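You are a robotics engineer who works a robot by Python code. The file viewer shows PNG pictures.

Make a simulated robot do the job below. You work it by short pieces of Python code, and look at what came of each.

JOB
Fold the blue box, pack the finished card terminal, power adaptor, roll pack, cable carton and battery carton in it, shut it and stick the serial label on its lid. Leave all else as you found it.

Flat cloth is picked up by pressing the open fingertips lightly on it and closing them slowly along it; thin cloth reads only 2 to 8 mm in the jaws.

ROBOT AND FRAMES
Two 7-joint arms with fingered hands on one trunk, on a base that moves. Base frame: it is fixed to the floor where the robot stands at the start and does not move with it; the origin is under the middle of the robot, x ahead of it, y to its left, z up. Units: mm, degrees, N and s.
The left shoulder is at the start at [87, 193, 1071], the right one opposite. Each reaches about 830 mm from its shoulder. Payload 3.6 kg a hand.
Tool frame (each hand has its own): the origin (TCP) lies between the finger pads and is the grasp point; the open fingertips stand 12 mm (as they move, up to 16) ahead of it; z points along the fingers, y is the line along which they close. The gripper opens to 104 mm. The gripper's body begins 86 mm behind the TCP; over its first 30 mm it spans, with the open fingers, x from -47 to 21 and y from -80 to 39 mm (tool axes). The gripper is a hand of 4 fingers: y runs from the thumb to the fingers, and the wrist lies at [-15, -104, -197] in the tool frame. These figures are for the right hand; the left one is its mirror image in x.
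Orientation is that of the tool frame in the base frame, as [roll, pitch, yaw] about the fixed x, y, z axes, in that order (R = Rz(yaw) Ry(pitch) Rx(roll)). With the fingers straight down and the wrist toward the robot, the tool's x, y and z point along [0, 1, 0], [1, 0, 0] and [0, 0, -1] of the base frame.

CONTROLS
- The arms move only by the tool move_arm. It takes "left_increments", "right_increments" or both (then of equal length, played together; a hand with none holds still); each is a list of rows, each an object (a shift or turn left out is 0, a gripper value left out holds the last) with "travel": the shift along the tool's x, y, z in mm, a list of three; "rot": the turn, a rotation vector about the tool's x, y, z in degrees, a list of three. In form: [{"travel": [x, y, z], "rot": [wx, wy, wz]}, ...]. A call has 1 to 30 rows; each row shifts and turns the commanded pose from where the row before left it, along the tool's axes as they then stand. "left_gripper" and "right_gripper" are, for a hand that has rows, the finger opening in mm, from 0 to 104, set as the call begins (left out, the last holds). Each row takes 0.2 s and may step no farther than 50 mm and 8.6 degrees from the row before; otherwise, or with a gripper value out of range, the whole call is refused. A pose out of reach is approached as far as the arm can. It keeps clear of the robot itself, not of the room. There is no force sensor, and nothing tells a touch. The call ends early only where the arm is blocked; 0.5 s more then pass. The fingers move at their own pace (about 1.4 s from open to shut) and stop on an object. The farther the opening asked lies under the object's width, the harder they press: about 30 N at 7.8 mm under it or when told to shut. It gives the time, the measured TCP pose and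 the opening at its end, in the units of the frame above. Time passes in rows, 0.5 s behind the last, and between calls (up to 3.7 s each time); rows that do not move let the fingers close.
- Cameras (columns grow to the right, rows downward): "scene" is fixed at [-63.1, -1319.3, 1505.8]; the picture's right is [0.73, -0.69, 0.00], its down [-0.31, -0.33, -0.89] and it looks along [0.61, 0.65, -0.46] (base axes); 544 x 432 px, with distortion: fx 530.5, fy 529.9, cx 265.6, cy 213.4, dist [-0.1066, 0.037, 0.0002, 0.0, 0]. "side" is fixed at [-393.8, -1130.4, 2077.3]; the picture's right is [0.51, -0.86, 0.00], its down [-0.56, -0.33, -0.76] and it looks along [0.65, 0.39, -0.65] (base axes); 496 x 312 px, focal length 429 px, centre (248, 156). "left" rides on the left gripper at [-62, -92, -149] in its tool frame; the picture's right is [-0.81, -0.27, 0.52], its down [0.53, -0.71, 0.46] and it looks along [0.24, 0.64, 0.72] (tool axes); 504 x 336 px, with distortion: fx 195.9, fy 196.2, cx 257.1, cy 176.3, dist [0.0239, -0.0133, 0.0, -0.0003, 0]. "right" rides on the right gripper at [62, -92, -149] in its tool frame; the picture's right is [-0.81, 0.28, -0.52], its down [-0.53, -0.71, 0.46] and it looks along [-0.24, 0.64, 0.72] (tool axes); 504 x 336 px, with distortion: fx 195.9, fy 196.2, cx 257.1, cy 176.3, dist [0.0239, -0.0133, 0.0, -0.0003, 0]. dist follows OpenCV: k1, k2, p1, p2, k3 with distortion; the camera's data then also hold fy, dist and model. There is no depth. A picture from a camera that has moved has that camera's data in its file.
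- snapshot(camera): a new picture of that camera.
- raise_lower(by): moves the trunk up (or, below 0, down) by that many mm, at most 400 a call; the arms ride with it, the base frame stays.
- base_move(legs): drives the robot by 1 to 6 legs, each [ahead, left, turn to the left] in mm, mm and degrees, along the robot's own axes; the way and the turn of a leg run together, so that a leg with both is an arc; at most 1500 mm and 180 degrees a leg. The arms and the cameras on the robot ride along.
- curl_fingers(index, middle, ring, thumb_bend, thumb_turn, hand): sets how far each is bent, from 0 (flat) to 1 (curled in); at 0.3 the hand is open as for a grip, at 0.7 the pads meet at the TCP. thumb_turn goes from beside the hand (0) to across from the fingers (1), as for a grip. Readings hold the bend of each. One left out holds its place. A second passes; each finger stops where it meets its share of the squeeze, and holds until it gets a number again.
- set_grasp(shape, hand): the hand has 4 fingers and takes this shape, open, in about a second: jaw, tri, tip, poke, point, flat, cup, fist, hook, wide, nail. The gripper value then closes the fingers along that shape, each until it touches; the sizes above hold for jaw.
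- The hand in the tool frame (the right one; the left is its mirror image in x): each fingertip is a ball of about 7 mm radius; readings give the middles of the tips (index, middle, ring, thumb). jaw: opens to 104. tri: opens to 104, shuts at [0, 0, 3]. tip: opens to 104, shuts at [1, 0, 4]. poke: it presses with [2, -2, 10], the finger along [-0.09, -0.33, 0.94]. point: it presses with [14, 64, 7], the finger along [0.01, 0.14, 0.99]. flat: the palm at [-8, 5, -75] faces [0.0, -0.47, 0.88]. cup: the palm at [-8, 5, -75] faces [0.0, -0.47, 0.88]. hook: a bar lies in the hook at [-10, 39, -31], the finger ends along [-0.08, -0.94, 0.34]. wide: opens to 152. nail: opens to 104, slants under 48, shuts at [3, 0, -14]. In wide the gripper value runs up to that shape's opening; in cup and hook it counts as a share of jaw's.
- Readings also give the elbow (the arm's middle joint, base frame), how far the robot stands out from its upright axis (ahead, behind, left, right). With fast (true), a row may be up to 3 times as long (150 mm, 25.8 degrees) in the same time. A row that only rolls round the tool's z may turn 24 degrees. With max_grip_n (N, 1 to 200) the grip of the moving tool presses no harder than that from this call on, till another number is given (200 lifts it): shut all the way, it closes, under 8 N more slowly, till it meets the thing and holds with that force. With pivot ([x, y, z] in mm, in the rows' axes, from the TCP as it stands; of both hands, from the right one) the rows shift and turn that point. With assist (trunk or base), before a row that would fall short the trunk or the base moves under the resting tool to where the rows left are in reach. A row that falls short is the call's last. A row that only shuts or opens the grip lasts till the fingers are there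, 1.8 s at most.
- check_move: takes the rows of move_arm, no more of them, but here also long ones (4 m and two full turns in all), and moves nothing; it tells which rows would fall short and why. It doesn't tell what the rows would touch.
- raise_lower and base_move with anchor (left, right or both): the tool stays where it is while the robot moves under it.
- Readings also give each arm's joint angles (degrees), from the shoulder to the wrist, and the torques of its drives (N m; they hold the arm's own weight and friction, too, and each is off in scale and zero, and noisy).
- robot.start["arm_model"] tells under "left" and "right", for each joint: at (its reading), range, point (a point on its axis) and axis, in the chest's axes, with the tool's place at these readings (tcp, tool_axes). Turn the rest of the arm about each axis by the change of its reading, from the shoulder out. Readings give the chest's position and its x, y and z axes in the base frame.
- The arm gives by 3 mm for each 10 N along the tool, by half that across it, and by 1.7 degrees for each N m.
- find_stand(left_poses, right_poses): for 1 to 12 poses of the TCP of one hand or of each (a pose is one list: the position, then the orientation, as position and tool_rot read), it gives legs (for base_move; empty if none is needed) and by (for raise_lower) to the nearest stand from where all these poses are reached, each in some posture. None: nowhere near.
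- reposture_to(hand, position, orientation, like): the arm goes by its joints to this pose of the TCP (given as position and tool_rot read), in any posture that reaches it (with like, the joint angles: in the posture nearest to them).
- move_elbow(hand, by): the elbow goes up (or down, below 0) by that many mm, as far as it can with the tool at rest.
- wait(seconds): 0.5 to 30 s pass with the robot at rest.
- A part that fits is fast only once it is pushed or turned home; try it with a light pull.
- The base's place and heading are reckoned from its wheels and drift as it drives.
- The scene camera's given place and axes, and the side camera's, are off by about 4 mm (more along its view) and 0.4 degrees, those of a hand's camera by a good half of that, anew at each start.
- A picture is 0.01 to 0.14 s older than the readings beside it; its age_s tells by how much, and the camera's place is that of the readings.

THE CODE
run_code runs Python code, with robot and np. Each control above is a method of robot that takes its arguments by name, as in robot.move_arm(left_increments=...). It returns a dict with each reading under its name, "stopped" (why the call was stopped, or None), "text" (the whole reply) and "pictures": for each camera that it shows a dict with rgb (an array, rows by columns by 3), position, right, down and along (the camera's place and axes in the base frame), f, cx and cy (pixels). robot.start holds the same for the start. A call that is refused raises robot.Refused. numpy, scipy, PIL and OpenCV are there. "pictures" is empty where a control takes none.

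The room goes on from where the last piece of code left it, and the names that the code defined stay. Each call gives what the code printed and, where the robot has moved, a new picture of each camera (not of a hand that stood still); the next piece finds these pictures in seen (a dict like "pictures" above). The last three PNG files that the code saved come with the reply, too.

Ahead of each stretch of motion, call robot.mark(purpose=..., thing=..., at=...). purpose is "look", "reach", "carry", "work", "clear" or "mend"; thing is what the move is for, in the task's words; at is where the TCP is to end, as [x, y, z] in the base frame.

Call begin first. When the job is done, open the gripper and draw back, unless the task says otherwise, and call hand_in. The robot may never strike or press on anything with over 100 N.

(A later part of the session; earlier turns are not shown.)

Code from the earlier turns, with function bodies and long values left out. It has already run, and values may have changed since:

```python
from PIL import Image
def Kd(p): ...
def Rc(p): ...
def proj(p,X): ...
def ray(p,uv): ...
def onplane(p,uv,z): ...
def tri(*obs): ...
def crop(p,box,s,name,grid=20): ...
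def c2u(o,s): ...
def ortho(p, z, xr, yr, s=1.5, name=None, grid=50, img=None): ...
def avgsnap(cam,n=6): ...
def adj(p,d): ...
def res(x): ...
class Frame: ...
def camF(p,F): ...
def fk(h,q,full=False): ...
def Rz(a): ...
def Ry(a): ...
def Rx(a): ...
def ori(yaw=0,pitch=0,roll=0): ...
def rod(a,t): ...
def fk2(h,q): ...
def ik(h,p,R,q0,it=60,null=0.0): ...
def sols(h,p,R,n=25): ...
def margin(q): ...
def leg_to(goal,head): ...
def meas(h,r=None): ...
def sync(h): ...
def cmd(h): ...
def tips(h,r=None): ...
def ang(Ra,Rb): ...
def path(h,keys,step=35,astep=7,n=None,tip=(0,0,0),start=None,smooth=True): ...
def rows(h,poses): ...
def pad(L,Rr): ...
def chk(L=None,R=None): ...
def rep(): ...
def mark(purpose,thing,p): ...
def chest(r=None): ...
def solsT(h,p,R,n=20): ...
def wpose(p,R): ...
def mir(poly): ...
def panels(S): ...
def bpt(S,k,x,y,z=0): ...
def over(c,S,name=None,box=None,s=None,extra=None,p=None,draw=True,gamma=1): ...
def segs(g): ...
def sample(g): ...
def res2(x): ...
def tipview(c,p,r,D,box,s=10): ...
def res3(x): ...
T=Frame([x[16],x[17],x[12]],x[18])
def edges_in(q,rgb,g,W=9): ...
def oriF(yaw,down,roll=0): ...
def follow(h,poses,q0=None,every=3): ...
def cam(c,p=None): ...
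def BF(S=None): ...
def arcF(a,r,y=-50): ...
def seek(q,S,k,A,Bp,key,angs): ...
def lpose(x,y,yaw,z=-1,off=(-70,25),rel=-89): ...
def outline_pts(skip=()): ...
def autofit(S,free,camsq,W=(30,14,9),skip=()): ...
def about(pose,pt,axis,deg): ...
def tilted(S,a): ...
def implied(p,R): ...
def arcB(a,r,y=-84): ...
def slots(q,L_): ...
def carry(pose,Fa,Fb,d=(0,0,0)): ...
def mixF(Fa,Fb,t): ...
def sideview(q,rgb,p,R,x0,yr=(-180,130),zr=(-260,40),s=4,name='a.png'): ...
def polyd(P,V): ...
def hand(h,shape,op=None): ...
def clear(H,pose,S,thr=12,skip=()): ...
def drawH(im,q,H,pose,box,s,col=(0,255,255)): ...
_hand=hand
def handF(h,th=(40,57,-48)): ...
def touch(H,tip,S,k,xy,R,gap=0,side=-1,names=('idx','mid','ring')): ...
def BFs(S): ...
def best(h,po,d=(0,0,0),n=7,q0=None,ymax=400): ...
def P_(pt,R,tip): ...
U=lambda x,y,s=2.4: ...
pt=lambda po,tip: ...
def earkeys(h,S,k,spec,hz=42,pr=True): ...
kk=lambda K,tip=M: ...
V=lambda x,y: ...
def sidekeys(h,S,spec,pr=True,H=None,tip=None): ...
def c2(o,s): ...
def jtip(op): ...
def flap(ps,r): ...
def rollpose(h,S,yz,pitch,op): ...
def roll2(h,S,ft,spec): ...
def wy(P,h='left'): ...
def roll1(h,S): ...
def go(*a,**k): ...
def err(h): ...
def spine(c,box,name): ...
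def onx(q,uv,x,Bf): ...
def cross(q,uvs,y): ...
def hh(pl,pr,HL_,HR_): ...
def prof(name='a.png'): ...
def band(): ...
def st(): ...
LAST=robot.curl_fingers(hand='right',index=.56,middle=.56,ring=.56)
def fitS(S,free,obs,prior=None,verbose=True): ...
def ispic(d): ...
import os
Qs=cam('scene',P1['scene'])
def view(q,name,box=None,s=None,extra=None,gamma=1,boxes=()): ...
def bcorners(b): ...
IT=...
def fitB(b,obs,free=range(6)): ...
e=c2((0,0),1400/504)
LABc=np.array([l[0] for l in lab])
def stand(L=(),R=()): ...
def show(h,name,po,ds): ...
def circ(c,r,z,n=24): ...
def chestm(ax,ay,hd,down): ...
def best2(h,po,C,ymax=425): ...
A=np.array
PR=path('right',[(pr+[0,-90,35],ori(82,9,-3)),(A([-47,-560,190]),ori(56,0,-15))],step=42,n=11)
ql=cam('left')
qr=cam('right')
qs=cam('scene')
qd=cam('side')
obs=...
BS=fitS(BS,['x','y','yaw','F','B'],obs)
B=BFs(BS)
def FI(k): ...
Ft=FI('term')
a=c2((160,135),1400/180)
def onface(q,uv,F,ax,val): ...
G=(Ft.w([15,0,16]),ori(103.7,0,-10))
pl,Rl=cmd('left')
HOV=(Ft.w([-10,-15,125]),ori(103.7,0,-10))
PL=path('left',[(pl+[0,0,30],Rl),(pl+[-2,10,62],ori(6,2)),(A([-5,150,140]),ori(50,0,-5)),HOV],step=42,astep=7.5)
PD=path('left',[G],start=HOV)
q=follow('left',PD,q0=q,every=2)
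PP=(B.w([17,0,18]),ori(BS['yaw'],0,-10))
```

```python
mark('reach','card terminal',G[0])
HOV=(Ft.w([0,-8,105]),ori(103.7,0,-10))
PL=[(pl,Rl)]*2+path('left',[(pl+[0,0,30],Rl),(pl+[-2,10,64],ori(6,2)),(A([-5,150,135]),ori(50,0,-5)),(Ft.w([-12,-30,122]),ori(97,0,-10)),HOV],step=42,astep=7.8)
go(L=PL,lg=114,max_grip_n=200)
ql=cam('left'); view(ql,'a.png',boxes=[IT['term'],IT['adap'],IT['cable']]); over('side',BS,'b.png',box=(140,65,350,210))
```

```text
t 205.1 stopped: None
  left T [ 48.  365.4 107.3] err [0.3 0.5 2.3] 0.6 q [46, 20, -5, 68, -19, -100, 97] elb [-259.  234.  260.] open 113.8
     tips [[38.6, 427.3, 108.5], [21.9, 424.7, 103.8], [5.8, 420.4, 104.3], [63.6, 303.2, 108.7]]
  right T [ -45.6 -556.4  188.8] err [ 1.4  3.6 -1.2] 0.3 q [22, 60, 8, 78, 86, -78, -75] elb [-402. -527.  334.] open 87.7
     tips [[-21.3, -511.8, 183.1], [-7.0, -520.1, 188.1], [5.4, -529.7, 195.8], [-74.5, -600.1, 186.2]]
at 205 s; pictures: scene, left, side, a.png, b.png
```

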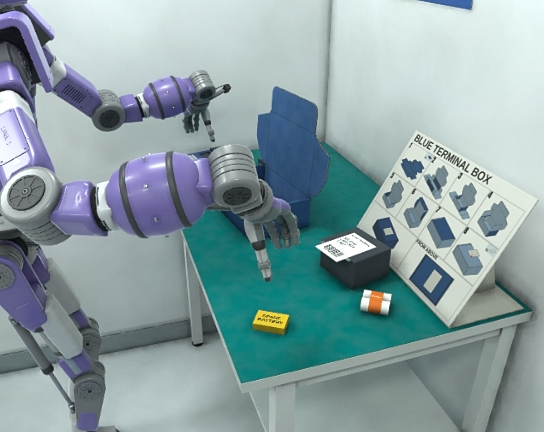

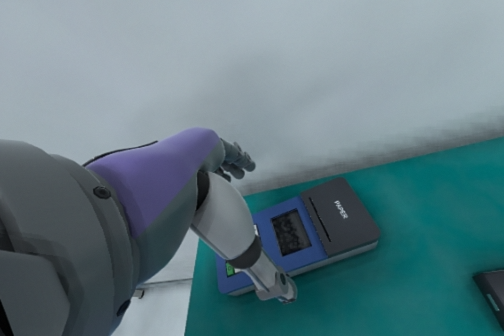

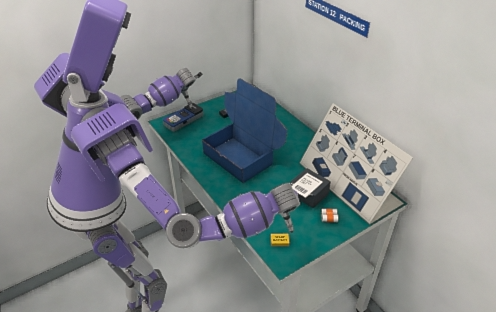

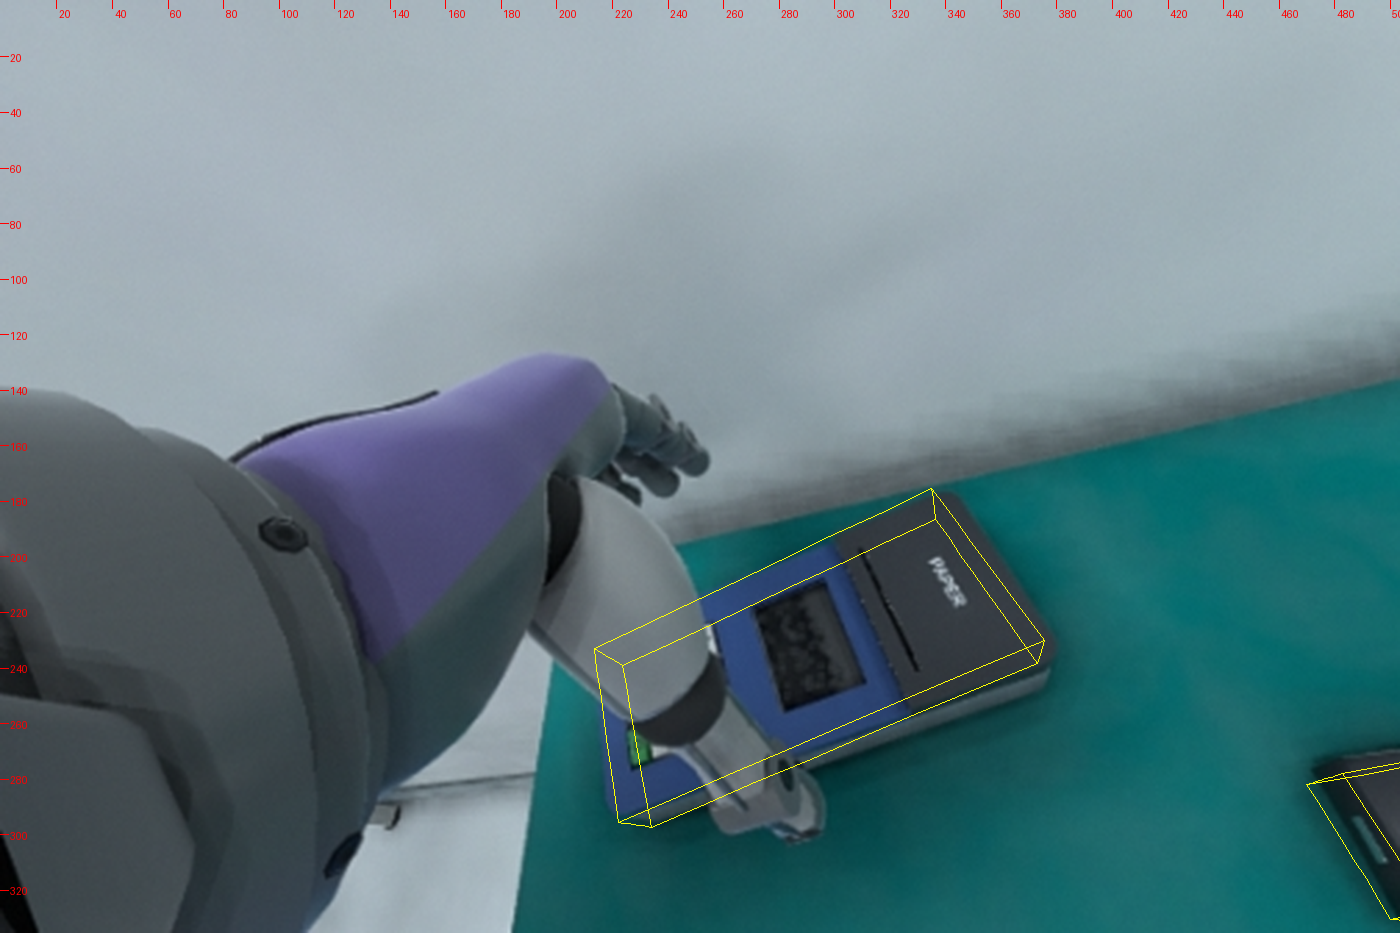

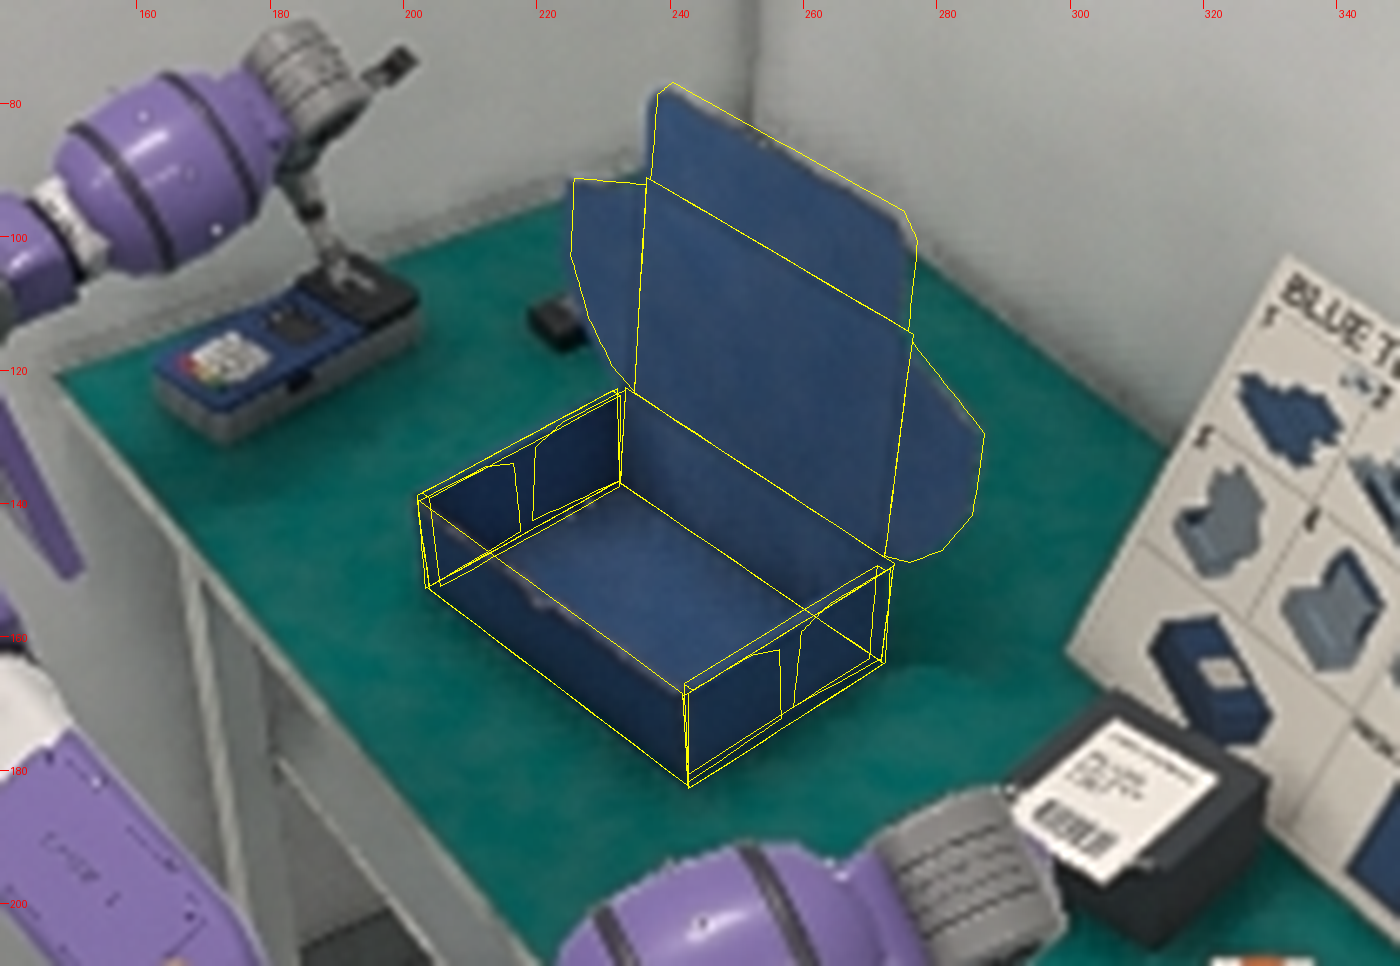

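```python
view(ql,'a.png',box=(205,165,395,315),gamma=.7)
```

```text
at 205 s; pictures: a.png
```

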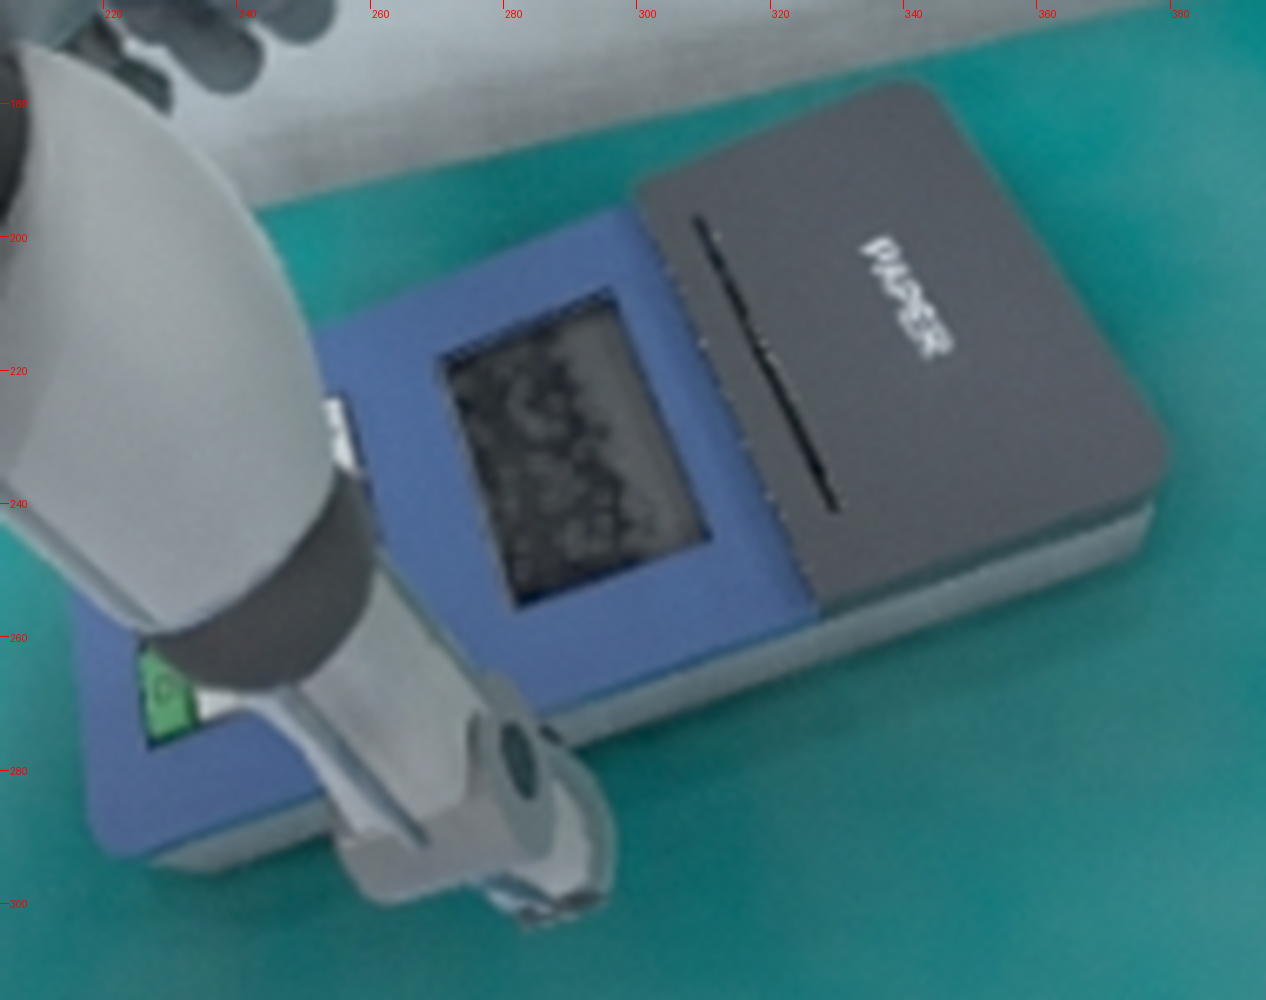

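```python
z=c2((205,165),1000/150)
obs=[(ql,(4,5),z(320,328)),(ql,(4,5),z(620,205)),(ql,(6,7),z(170,840)),(ql,(6,7),z(560,703)),(ql,(6,7),z(810,605)),(ql,(2,3),z(260,862)),(ql,(2,3),z(600,742)),(ql,(2,3),z(1100,562)),(ql,(5,6),z(78,640)),(ql,(5,6),z(88,810))]
b=fitB(IT['term'],obs,free=[0,1,2,4,5]); b=fitB(IT['term'],obs,free=[0,1,2,4])
F_=Frame([b[0],b[1],0],b[2])
for uv in((960,120),(1150,410),(640,185),(1100,503)): print(np.round(F_.l(onplane(ql,z(*uv),35)[0])))
for uv in ((1310/1400*504,783/1400*504),(1325/1400*504,753/1400*504)): print(np.round(onplane(ql,uv,-2)[0]))
print(np.round(bcorners(IT['adap'])[:4]))
```

```text
[49.6, 367.9, 10.8, 191.6, 81.3, 39.6] res [0.2, -0.2, -0.1, 0.5, -0.3, -0.0, 0.2, -0.2, -0.4, 0.3]
[44.3, 370.0, 10.6, 191.6, 85.3, 30.8] res [0.1, -0.1, -0.6, -0.2, -1.2, 0.8, 0.9, 0.3, -0.3, 0.3]
[103.  28.  35.]
[102. -32.  35.]
[44. 41. 35.]
[ 88. -43.  35.]
[215. 301.  -2.]
[225. 310.  -2.]
[[276. 305.  -2.]
 [214. 301.  -2.]
 [216. 263.  -2.]
 [278. 266.  -2.]]
at 205 s; pictures: none, as the robot has not moved
```

```python
IT['term']=[48.5,368.7,10.8,195,83,35]; Ft=FI('term')
G=(Ft.w([12,0,19]),ori(100.8,0,-10)); mark('reach','card terminal',G[0])
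go(L=path('left',[(Ft.w([9,0,62]),G[1]),G],step=30),quiet=True)
go(L=[G],lg=60)
ql=cam('left'); view(ql,'a.png',boxes=[IT['term']],gamma=.8)
```

```text
t 211.6 stopped: None
  left T [ 63.9 364.6  34.2] err [ 3.6 -6.3 15.2] 4.1 q [48, 18, -5, 50, -17, -82, 99] elb [-252.  224.  262.] open 65.3
     tips [[66.1, 385.0, 31.2], [48.7, 390.1, 28.3], [30.0, 396.9, 25.8], [67.7, 306.6, 36.2]]
  right T [ -48.7 -558.6  189.3] err [-1.7  1.4 -0.7] 0.3 q [22, 60, 8, 78, 86, -78, -75] elb [-404. -526.  336.] open 87.7
     tips [[-24.4, -513.9, 183.8], [-10.0, -522.3, 188.8], [2.3, -531.9, 196.5], [-77.6, -602.2, 186.6]]
at 212 s; pictures: scene, left, side, a.png
```

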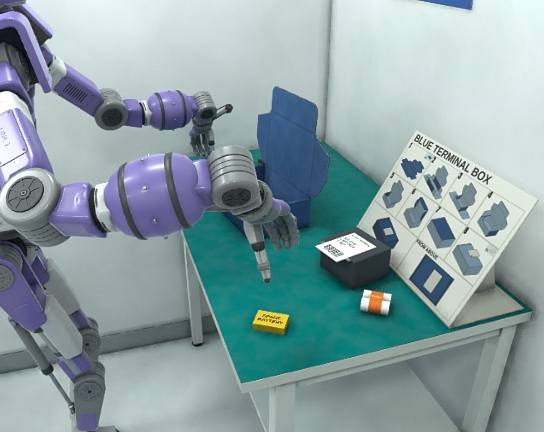

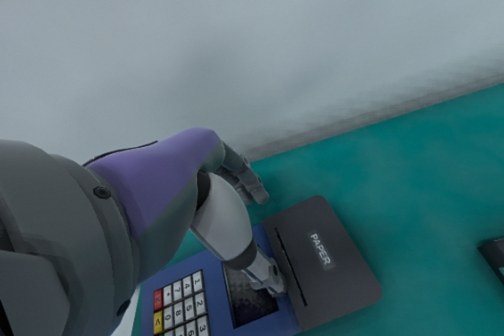

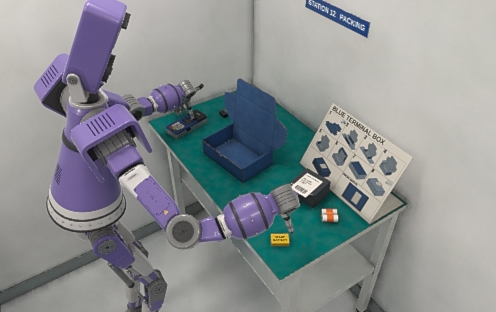

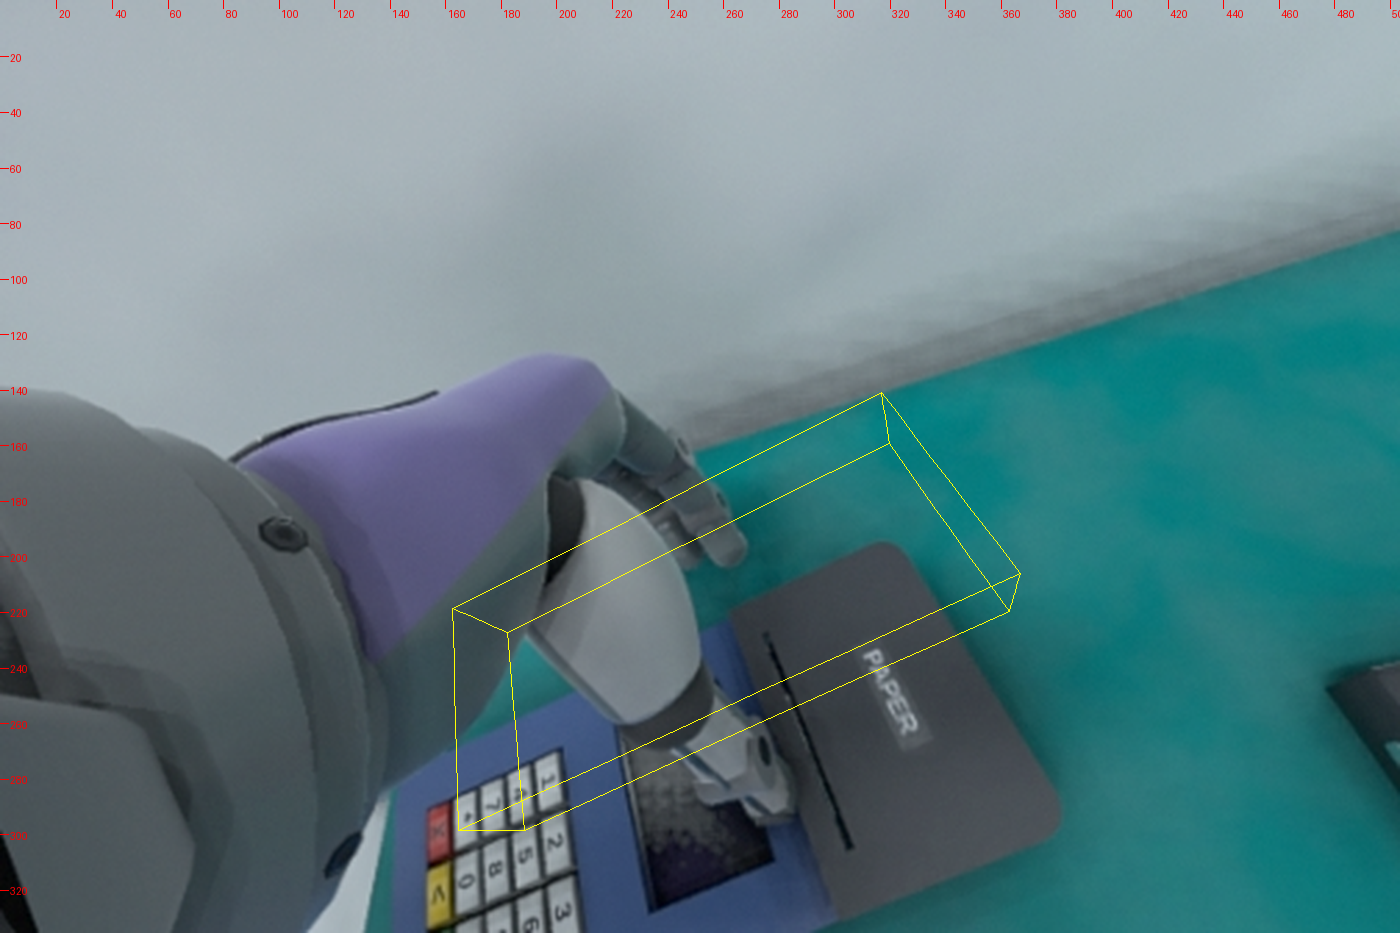

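```python
import json,glob
fs=sorted(glob.glob('pics/*_left.png'),key=os.path.getmtime)[-6:]; print(fs)
ims=[Image.open(f) for f in fs]; W=Image.new('RGB',(504*3,336*2))
for i,im in enumerate(ims): W.paste(im,((i%3)*504,(i//3)*336))
W.save('a.png')
print(LAST['text'][:1500])
```

```text
['pics/151_left.png', 'pics/245_left.png', 'pics/539_left.png', 'pics/397_left.png', 'pics/259_left.png', 'pics/125_left.png']
clock: 211.6
left_position: [958.3, 25.7, 857.8]
left_tool_rot: [-175.9, 10.5, 167.3]
left_opening: 65.3
left_shape: wide
left_bend: [0.62, 0.55, 0.47, 0.36, 1.0]
left_fingertips: [[-5.4, 19.8, 2.6], [11.0, 28.1, 1.9], [28.2, 38.3, 0.5], [7.0, -57.8, 0.8]]
left_joint angles: [47.8, 17.9, -4.6, 50.3, -16.8, -82.4, 99.3]
left_joint torques: [-1.42, 7.77, 1.94, -3.72, -1.82, -0.35, -0.3]
left_elbow: [612.2, 24.8, 1085.8]
right_position: [482.8, -773.6, 1012.9]
right_tool_rot: [179.9, 14.9, 121.9]
right_opening: 87.7
right_shape: wide
right_bend: [0.37, 0.36, 0.36, 0.36, 0.98]
right_fingertips: [[6.3, 50.6, 4.1], [-11.0, 51.8, 3.5], [-28.1, 50.8, 0.1], [0.0, -52.3, 2.7]]
right_joint angles: [22.2, 59.6, 7.8, 78.3, 86.3, -77.9, -75.4]
right_joint torques: [9.28, 13.42, 5.88, 5.37, 0.5, 0.43, -0.07]
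right_elbow: [171.2, -600.9, 1159.7]
left joints allow a turn about the tool's z of: [100.0, -20.0]
trunk travel left (down, up): [-525.0, 11.0]
robot x, y, heading: [296.4, -146.3, -24.0]
stands out: [601.0, 260.0, 494.0, 628.0]
chest position: [283.0, -145.1, 1307.3]
chest axes: [[0.8997, -0.4043, -0.1648], [0.4102, 0.912, 0.0023], [0.1494, -0.0696, 0.9863]]
at 212 s; pictures: a.png
```

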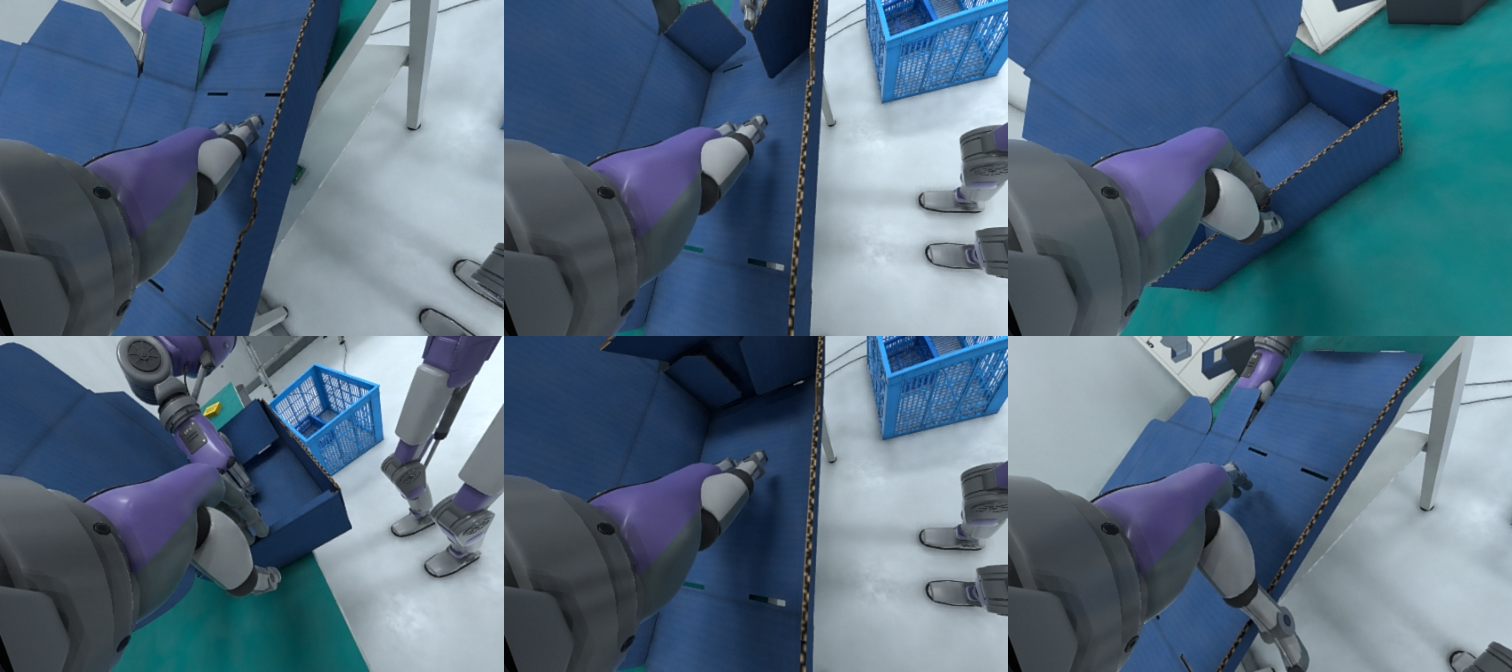

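```python
fs=sorted(glob.glob('pics/*_left.png'))[-6:]; print(fs)
W=Image.new('RGB',(504*3,336*2))
for i,f in enumerate(fs): W.paste(Image.open(f),((i%3)*504,(i//3)*336))
W.save('a.png')
for f in fs:
    j=json.load(open(f.replace('.png','.json'))); print(f,np.round(T.l(j['position'])),{k:j[k] for k in j if k in('age_s','clock')})
fs=sorted(glob.glob('pics/*_side.png'))[-4:]; print(fs)
W=Image.new('RGB',(700*2,560*2))
for i,f in enumerate(fs): W.paste(Image.open(f).crop((140,70,240,150)).resize((700,560),Image.LANCZOS),((i%2)*700,(i//2)*560))
W.save('b.png')
```

```text
['pics/542_left.png', 'pics/549_left.png', 'pics/551_left.png', 'pics/553_left.png', 'pics/556_left.png', 'pics/557_left.png']
pics/542_left.png [ -89. -101.  198.] {'age_s': 0.029}
pics/549_left.png [ -89. -101.  198.] {'age_s': 0.029}
pics/551_left.png [103. 284. 265.] {'age_s': 0.044}
pics/553_left.png [103. 284. 265.] {'age_s': 0.044}
pics/556_left.png [111. 290. 199.] {'age_s': 0.053}
pics/557_left.png [111. 290. 199.] {'age_s': 0.053}
['pics/549_side.png', 'pics/552_side.png', 'pics/553_side.png', 'pics/557_side.png']
at 212 s; pictures: a.png, b.png
```

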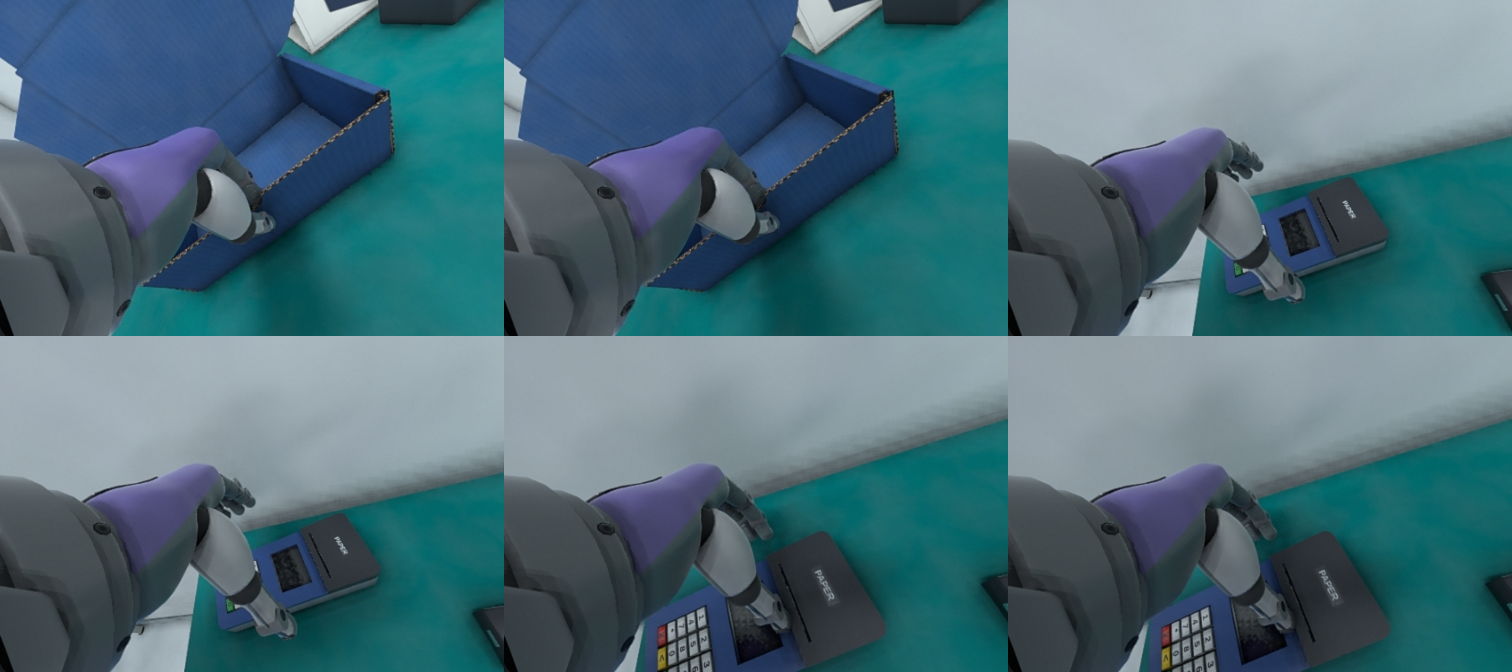

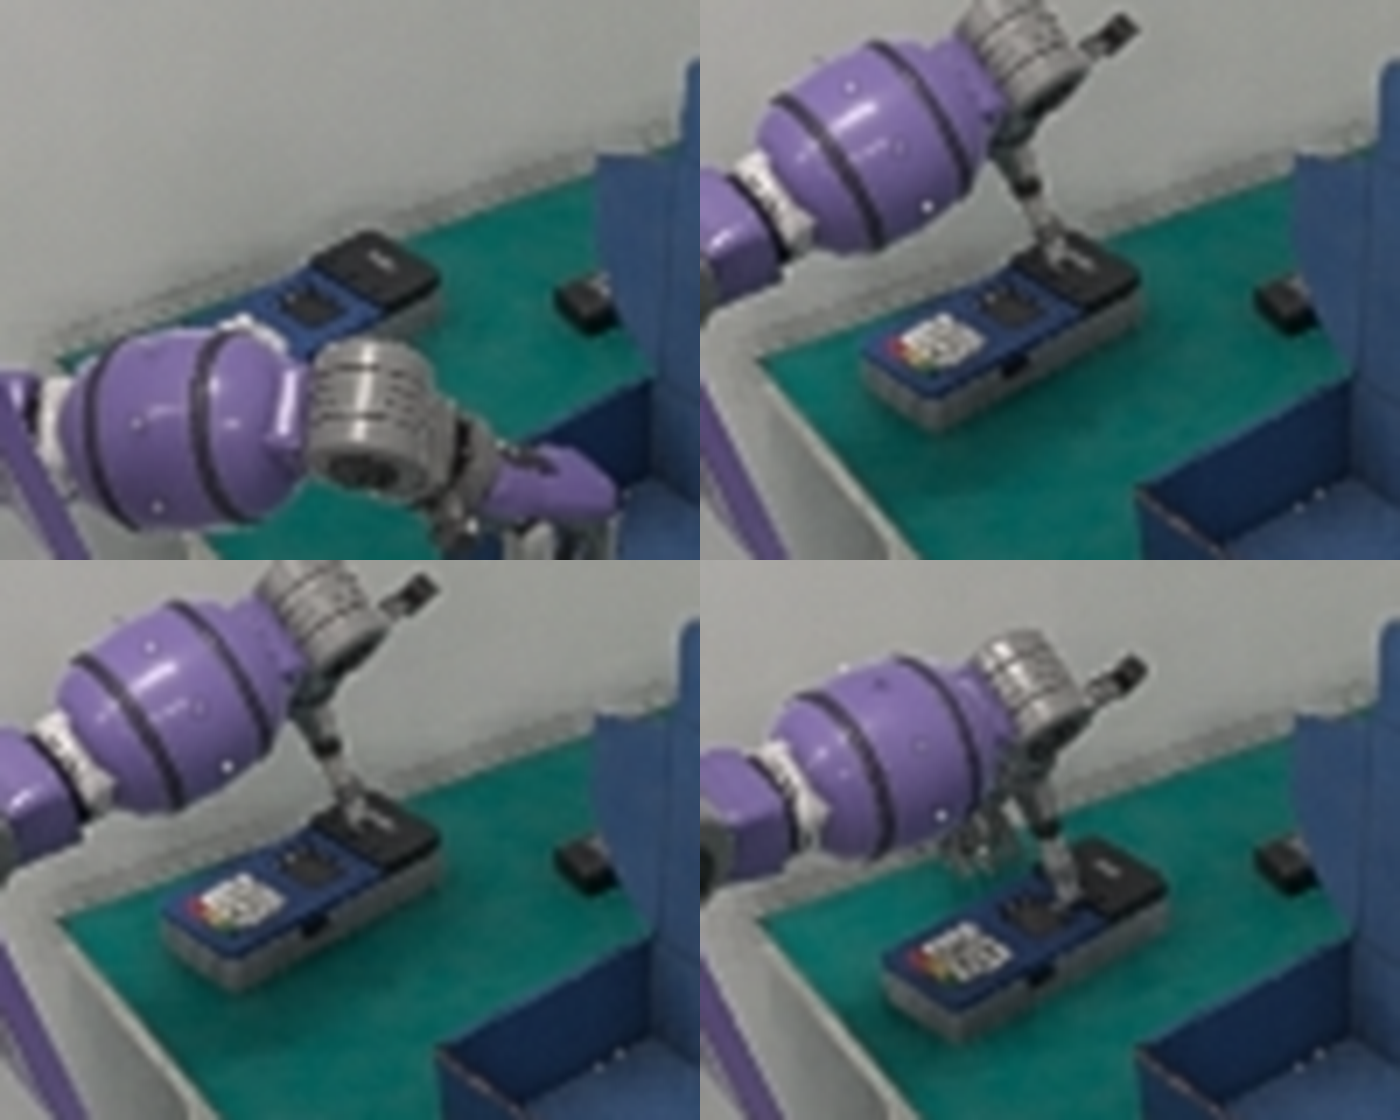

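```python
pl,Rl=cmd('left'); mark('mend','card terminal',pl+[0,-12,62])
go(L=[(pl+[0,0,22],Rl),(pl+[0,-3,44],Rl),(pl+[0,-12,62],Rl)])
ql=cam('left'); view(ql,'a.png',box=(130,150,420,336),gamma=.7)
qd=cam('side'); view(qd,'b.png',box=(150,85,230,150))
```

```text
t 213.2 stopped: None
  left T [ 57.8 360.1  80.9] err [-2.5  1.1 -0.1] 0.5 q [46, 18, -6, 62, -20, -93, 97] elb [-261.  221.  259.] open 59.1
     tips [[57.7, 397.3, 77.1], [40.5, 394.5, 75.2], [23.3, 392.3, 75.1], [65.6, 322.4, 78.3]]
  right T [ -46.1 -554.7  190.8] err [0.9 5.3 0.8] 0.3 q [22, 60, 8, 78, 86, -78, -75] elb [-403. -527.  336.] open 87.7
     tips [[-21.7, -510.0, 185.2], [-7.4, -518.4, 190.2], [5.0, -528.0, 197.9], [-75.0, -598.2, 188.2]]
at 213 s; pictures: scene, right, left, side, a.png, b.png
```

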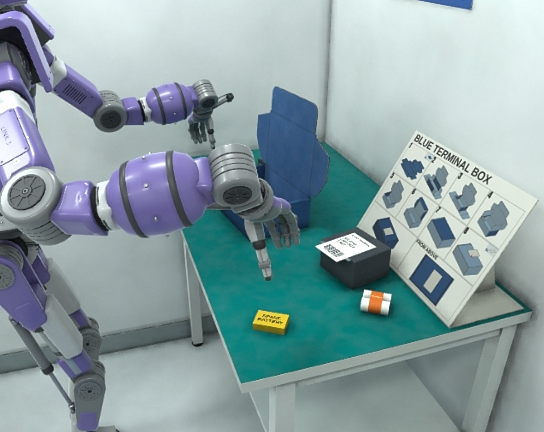

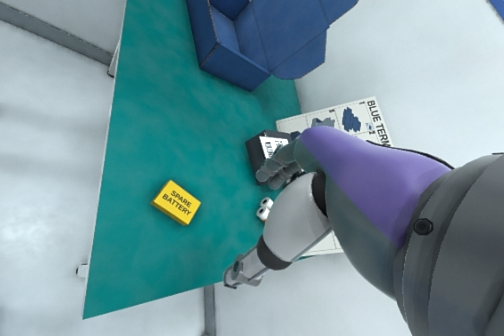

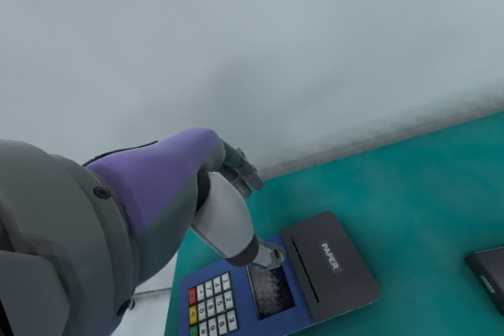

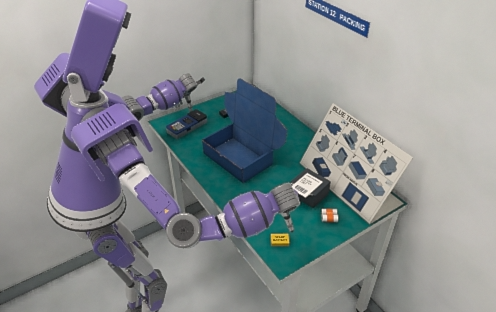

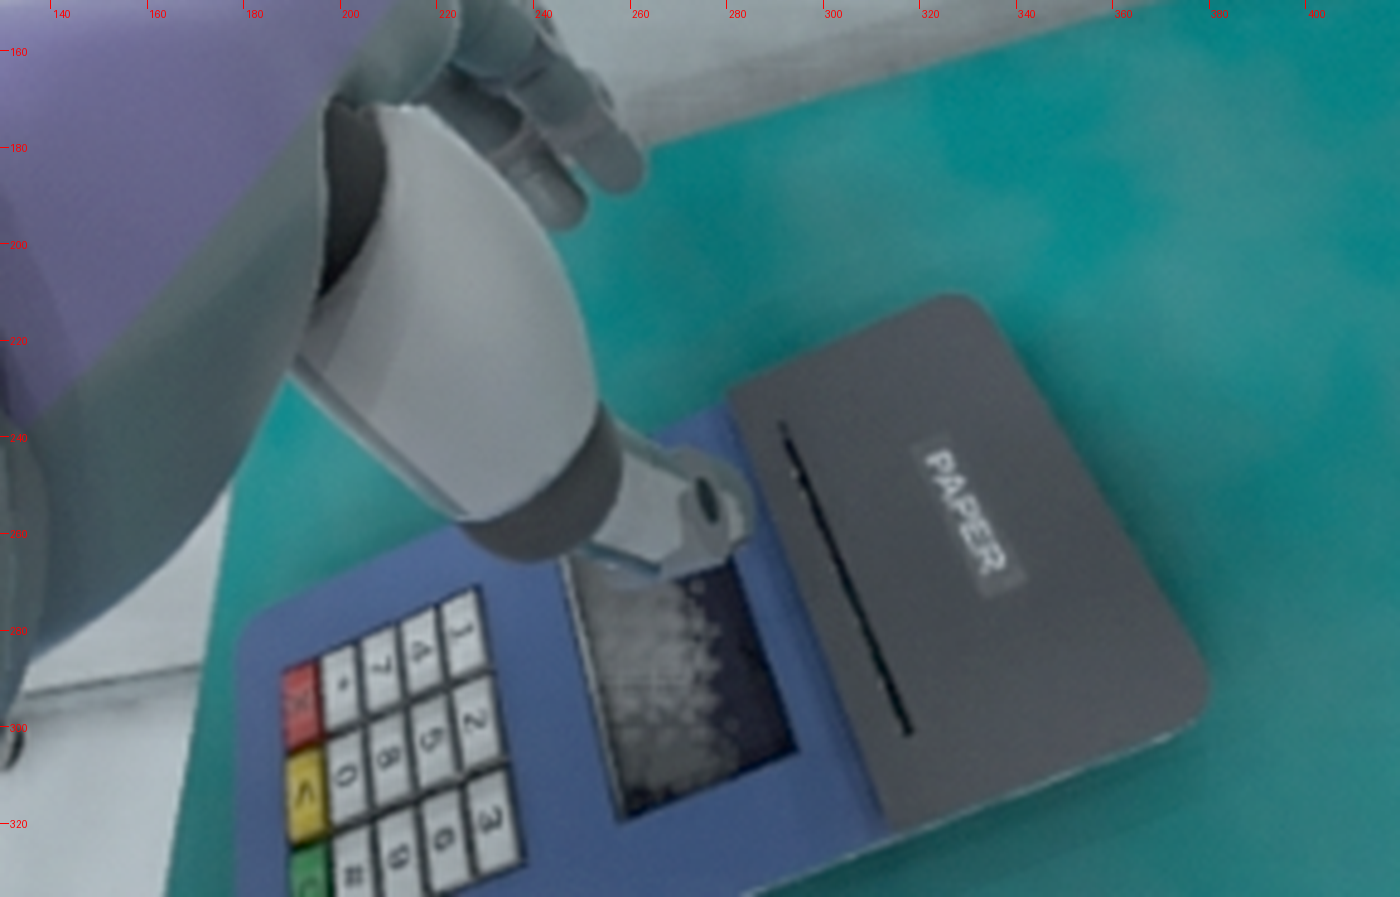

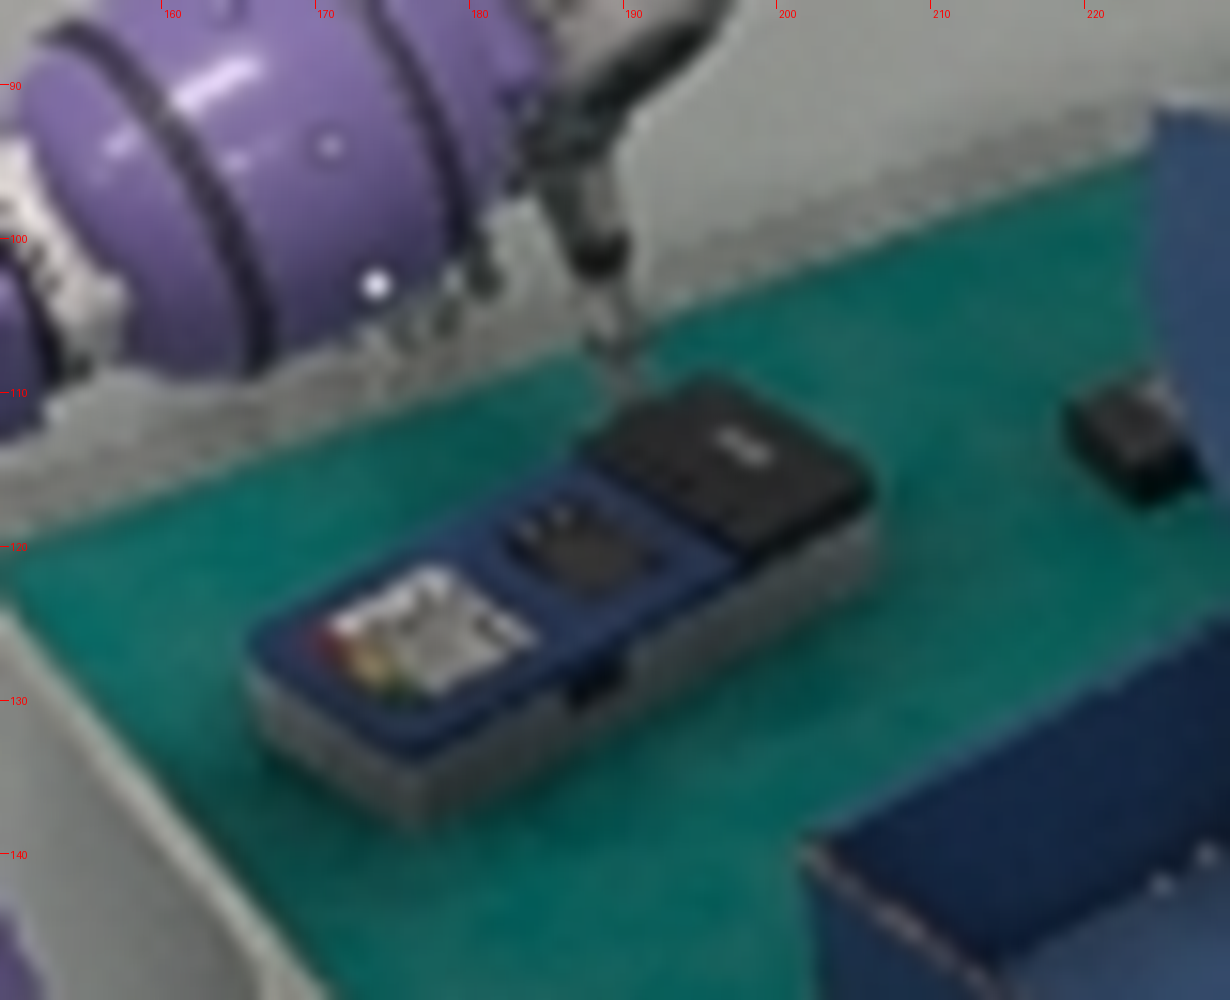

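```python
z=c2((130,150),1400/290); zz=c2((150,85),1000/65)
def loadcam(n,c):
    j=json.load(open(f'pics/{n}_{c}.json')); j['rgb']=np.array(Image.open(f'pics/{n}_{c}.png').convert('RGB'))
    for k in('position','right','down','along'): j[k]=np.array(j[k])
    return cam(c,j)
q5=loadcam(556,'left')
for nm,u,v,w in(('cover near',(890,833),(745,555),(835,920)),('cover far',(728,390),(578,445),(730,610)),('disp nr',(798,750),(662,555),(773,860)),('disp nl',(622,822),(595,600),(650,912)),('key',(480,585),(435,563),(562,748))):
    print(nm,[ (np.round(t[0],1),t[1]) for t in (tri((ql,z(*u)),(qd,zz(*v))),tri((ql,z(*u)),(q5,e(*w))))])
for H in(29,32,35):
    obs=[(ql,(4,5),z(280,598)),(ql,(4,5),z(450,525)),(ql,(4,5),z(715,405)),(ql,(6,7),z(750,893)),(ql,(6,7),z(880,838)),(ql,(5,6),z(237,680)),(ql,(5,6),z(234,880))]
    b=fitB([48,318,11,195,83,H],obs,free=[0,1,2,4]); F_=Frame([b[0],b[1],0],b[2]); print([np.round(F_.l(onplane(ql,z(*uv),H+3)[0])) for uv in((1000,330),(1190,630))])
print({k:v for k,v in LAST.items() if k.startswith('left')})
```

```text
cover near [(array([ 77.3, 274.9,  34.7]), [0.3, 0.3]), (array([ 78.9, 274.9,  43.7]), [0.5, 0.5])]
cover far [(array([ 63.6, 357.4,  35.4]), [0.4, 0.4]), (array([ 60.8, 362.4,  23.7]), [0.0, 0.0])]
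disp nr [(array([ 60.4, 290.8,  31.7]), [3.3, 3.3]), (array([ 65. , 288.1,  37.9]), [0.6, 0.6])]
disp nl [(array([ 27.7, 281.9,  34. ]), [0.0, 0.0]), (array([ 29.4, 281.4,  37.4]), [0.4, 0.4])]
key [(array([ -2.8, 329. ,  32.7]), [0.6, 0.6]), (array([ -4. , 328.9,  29.1]), [0.6, 0.6])]
[28.6, 309.5, 10.2, 195, 85.6, 29] res [0.2, -0.3, 0.1, 0.4, -0.4, -0.3, 0.3]
[array([103.,  30.,  32.]), array([103., -31.,  32.])]
[31.1, 309.3, 10.2, 195, 84.4, 32] res [0.2, -0.3, 0.1, 0.4, -0.4, -0.3, 0.3]
[array([100.,  30.,  35.]), array([100., -30.,  35.])]
[33.5, 309.0, 10.2, 195, 83.2, 35] res [0.2, -0.3, 0.1, 0.4, -0.4, -0.3, 0.3]
[array([97., 30., 38.]), array([ 98., -30.,  38.])]
{'left_position': [950.8, 24.0, 904.5], 'left_tool_rot': [-179.5, 10.1, 167.3], 'left_opening': 59.1, 'left_shape': 'wide', 'left_bend': [0.47, 0.47, 0.47, 0.48, 1.0], 'left_fingertips': [[-6.3, 36.6, 4.6], [11.1, 37.1, 3.4], [28.2, 38.3, 0.5], [0.0, -38.4, 2.9]], 'left_joint angles': [46.4, 18.0, -5.5, 61.7, -19.7, -93.0, 97.1], 'left_joint torques': [13.89, 4.0, 2.9, 6.1, -0.59, 0.34, -0.08], 'left_elbow': [603.0, 25.8, 1082.4], "left joints allow a turn about the tool's z of": [170.0, -30.0]}
at 213 s; pictures: none, as the robot has not moved
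```

```python
IT['term']=[33,309.2,10.2,195,83.5,34]; Ft=FI('term')
G=(Ft.w([10,0,17]),ori(100.2,1,-5)); mark('mend','card terminal',G[0])
PL=path('left',[(Ft.w([12,12,80]),ori(100.2,1,-7)),(Ft.w([10,0,62]),G[1]),G],step=16)
print(len(PL)); follow('left',PL)
go(L=PL,lg=116)
ql=cam('left'); view(ql,'a.png',boxes=[IT['term']],gamma=.7); view(cam('side'),'b.png',box=(150,85,230,150)); view(cam('scene'),'c.png',box=(160,110,260,190))
```

```text
8
    0 [ 51. 345.  81.] [45, 17, -6, 65, -21, -96, 97] [-262.  217.  252.] 
    3 [ 43. 314.  71.] [45, 13, -6, 65, -25, -99, 96] [-261.  196.  246.] 
    6 [ 43. 311.  31.] [45, 11, -5, 56, -27, -93, 99] [-258.  186.  246.] 
    7 [ 43. 311.  17.] [45, 10, -5, 53, -27, -90, 101] [-256.  183.  247.] 
t 215.8 stopped: None
  left T [ 40.6 312.4  16.5] err [-2.2  1.4 -0.5] 0.3 q [45, 13, -10, 54, -22, -91, 103] elb [-259.  194.  248.] open 116.4
     tips [[34.9, 376.2, 20.0], [18.1, 373.9, 15.0], [2.1, 371.6, 17.1], [51.5, 248.2, 16.0]]
  right T [ -45.  -556.3  190.1] err [2.  3.7 0.1] 0.3 q [22, 60, 8, 78, 86, -78, -75] elb [-401. -525.  334.] open 87.7
     tips [[-20.8, -511.6, 184.4], [-6.4, -519.9, 189.4], [6.0, -529.6, 197.1], [-73.9, -599.9, 187.5]]
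at 216 s; pictures: scene, left, side, a.png, b.png, c.png
```

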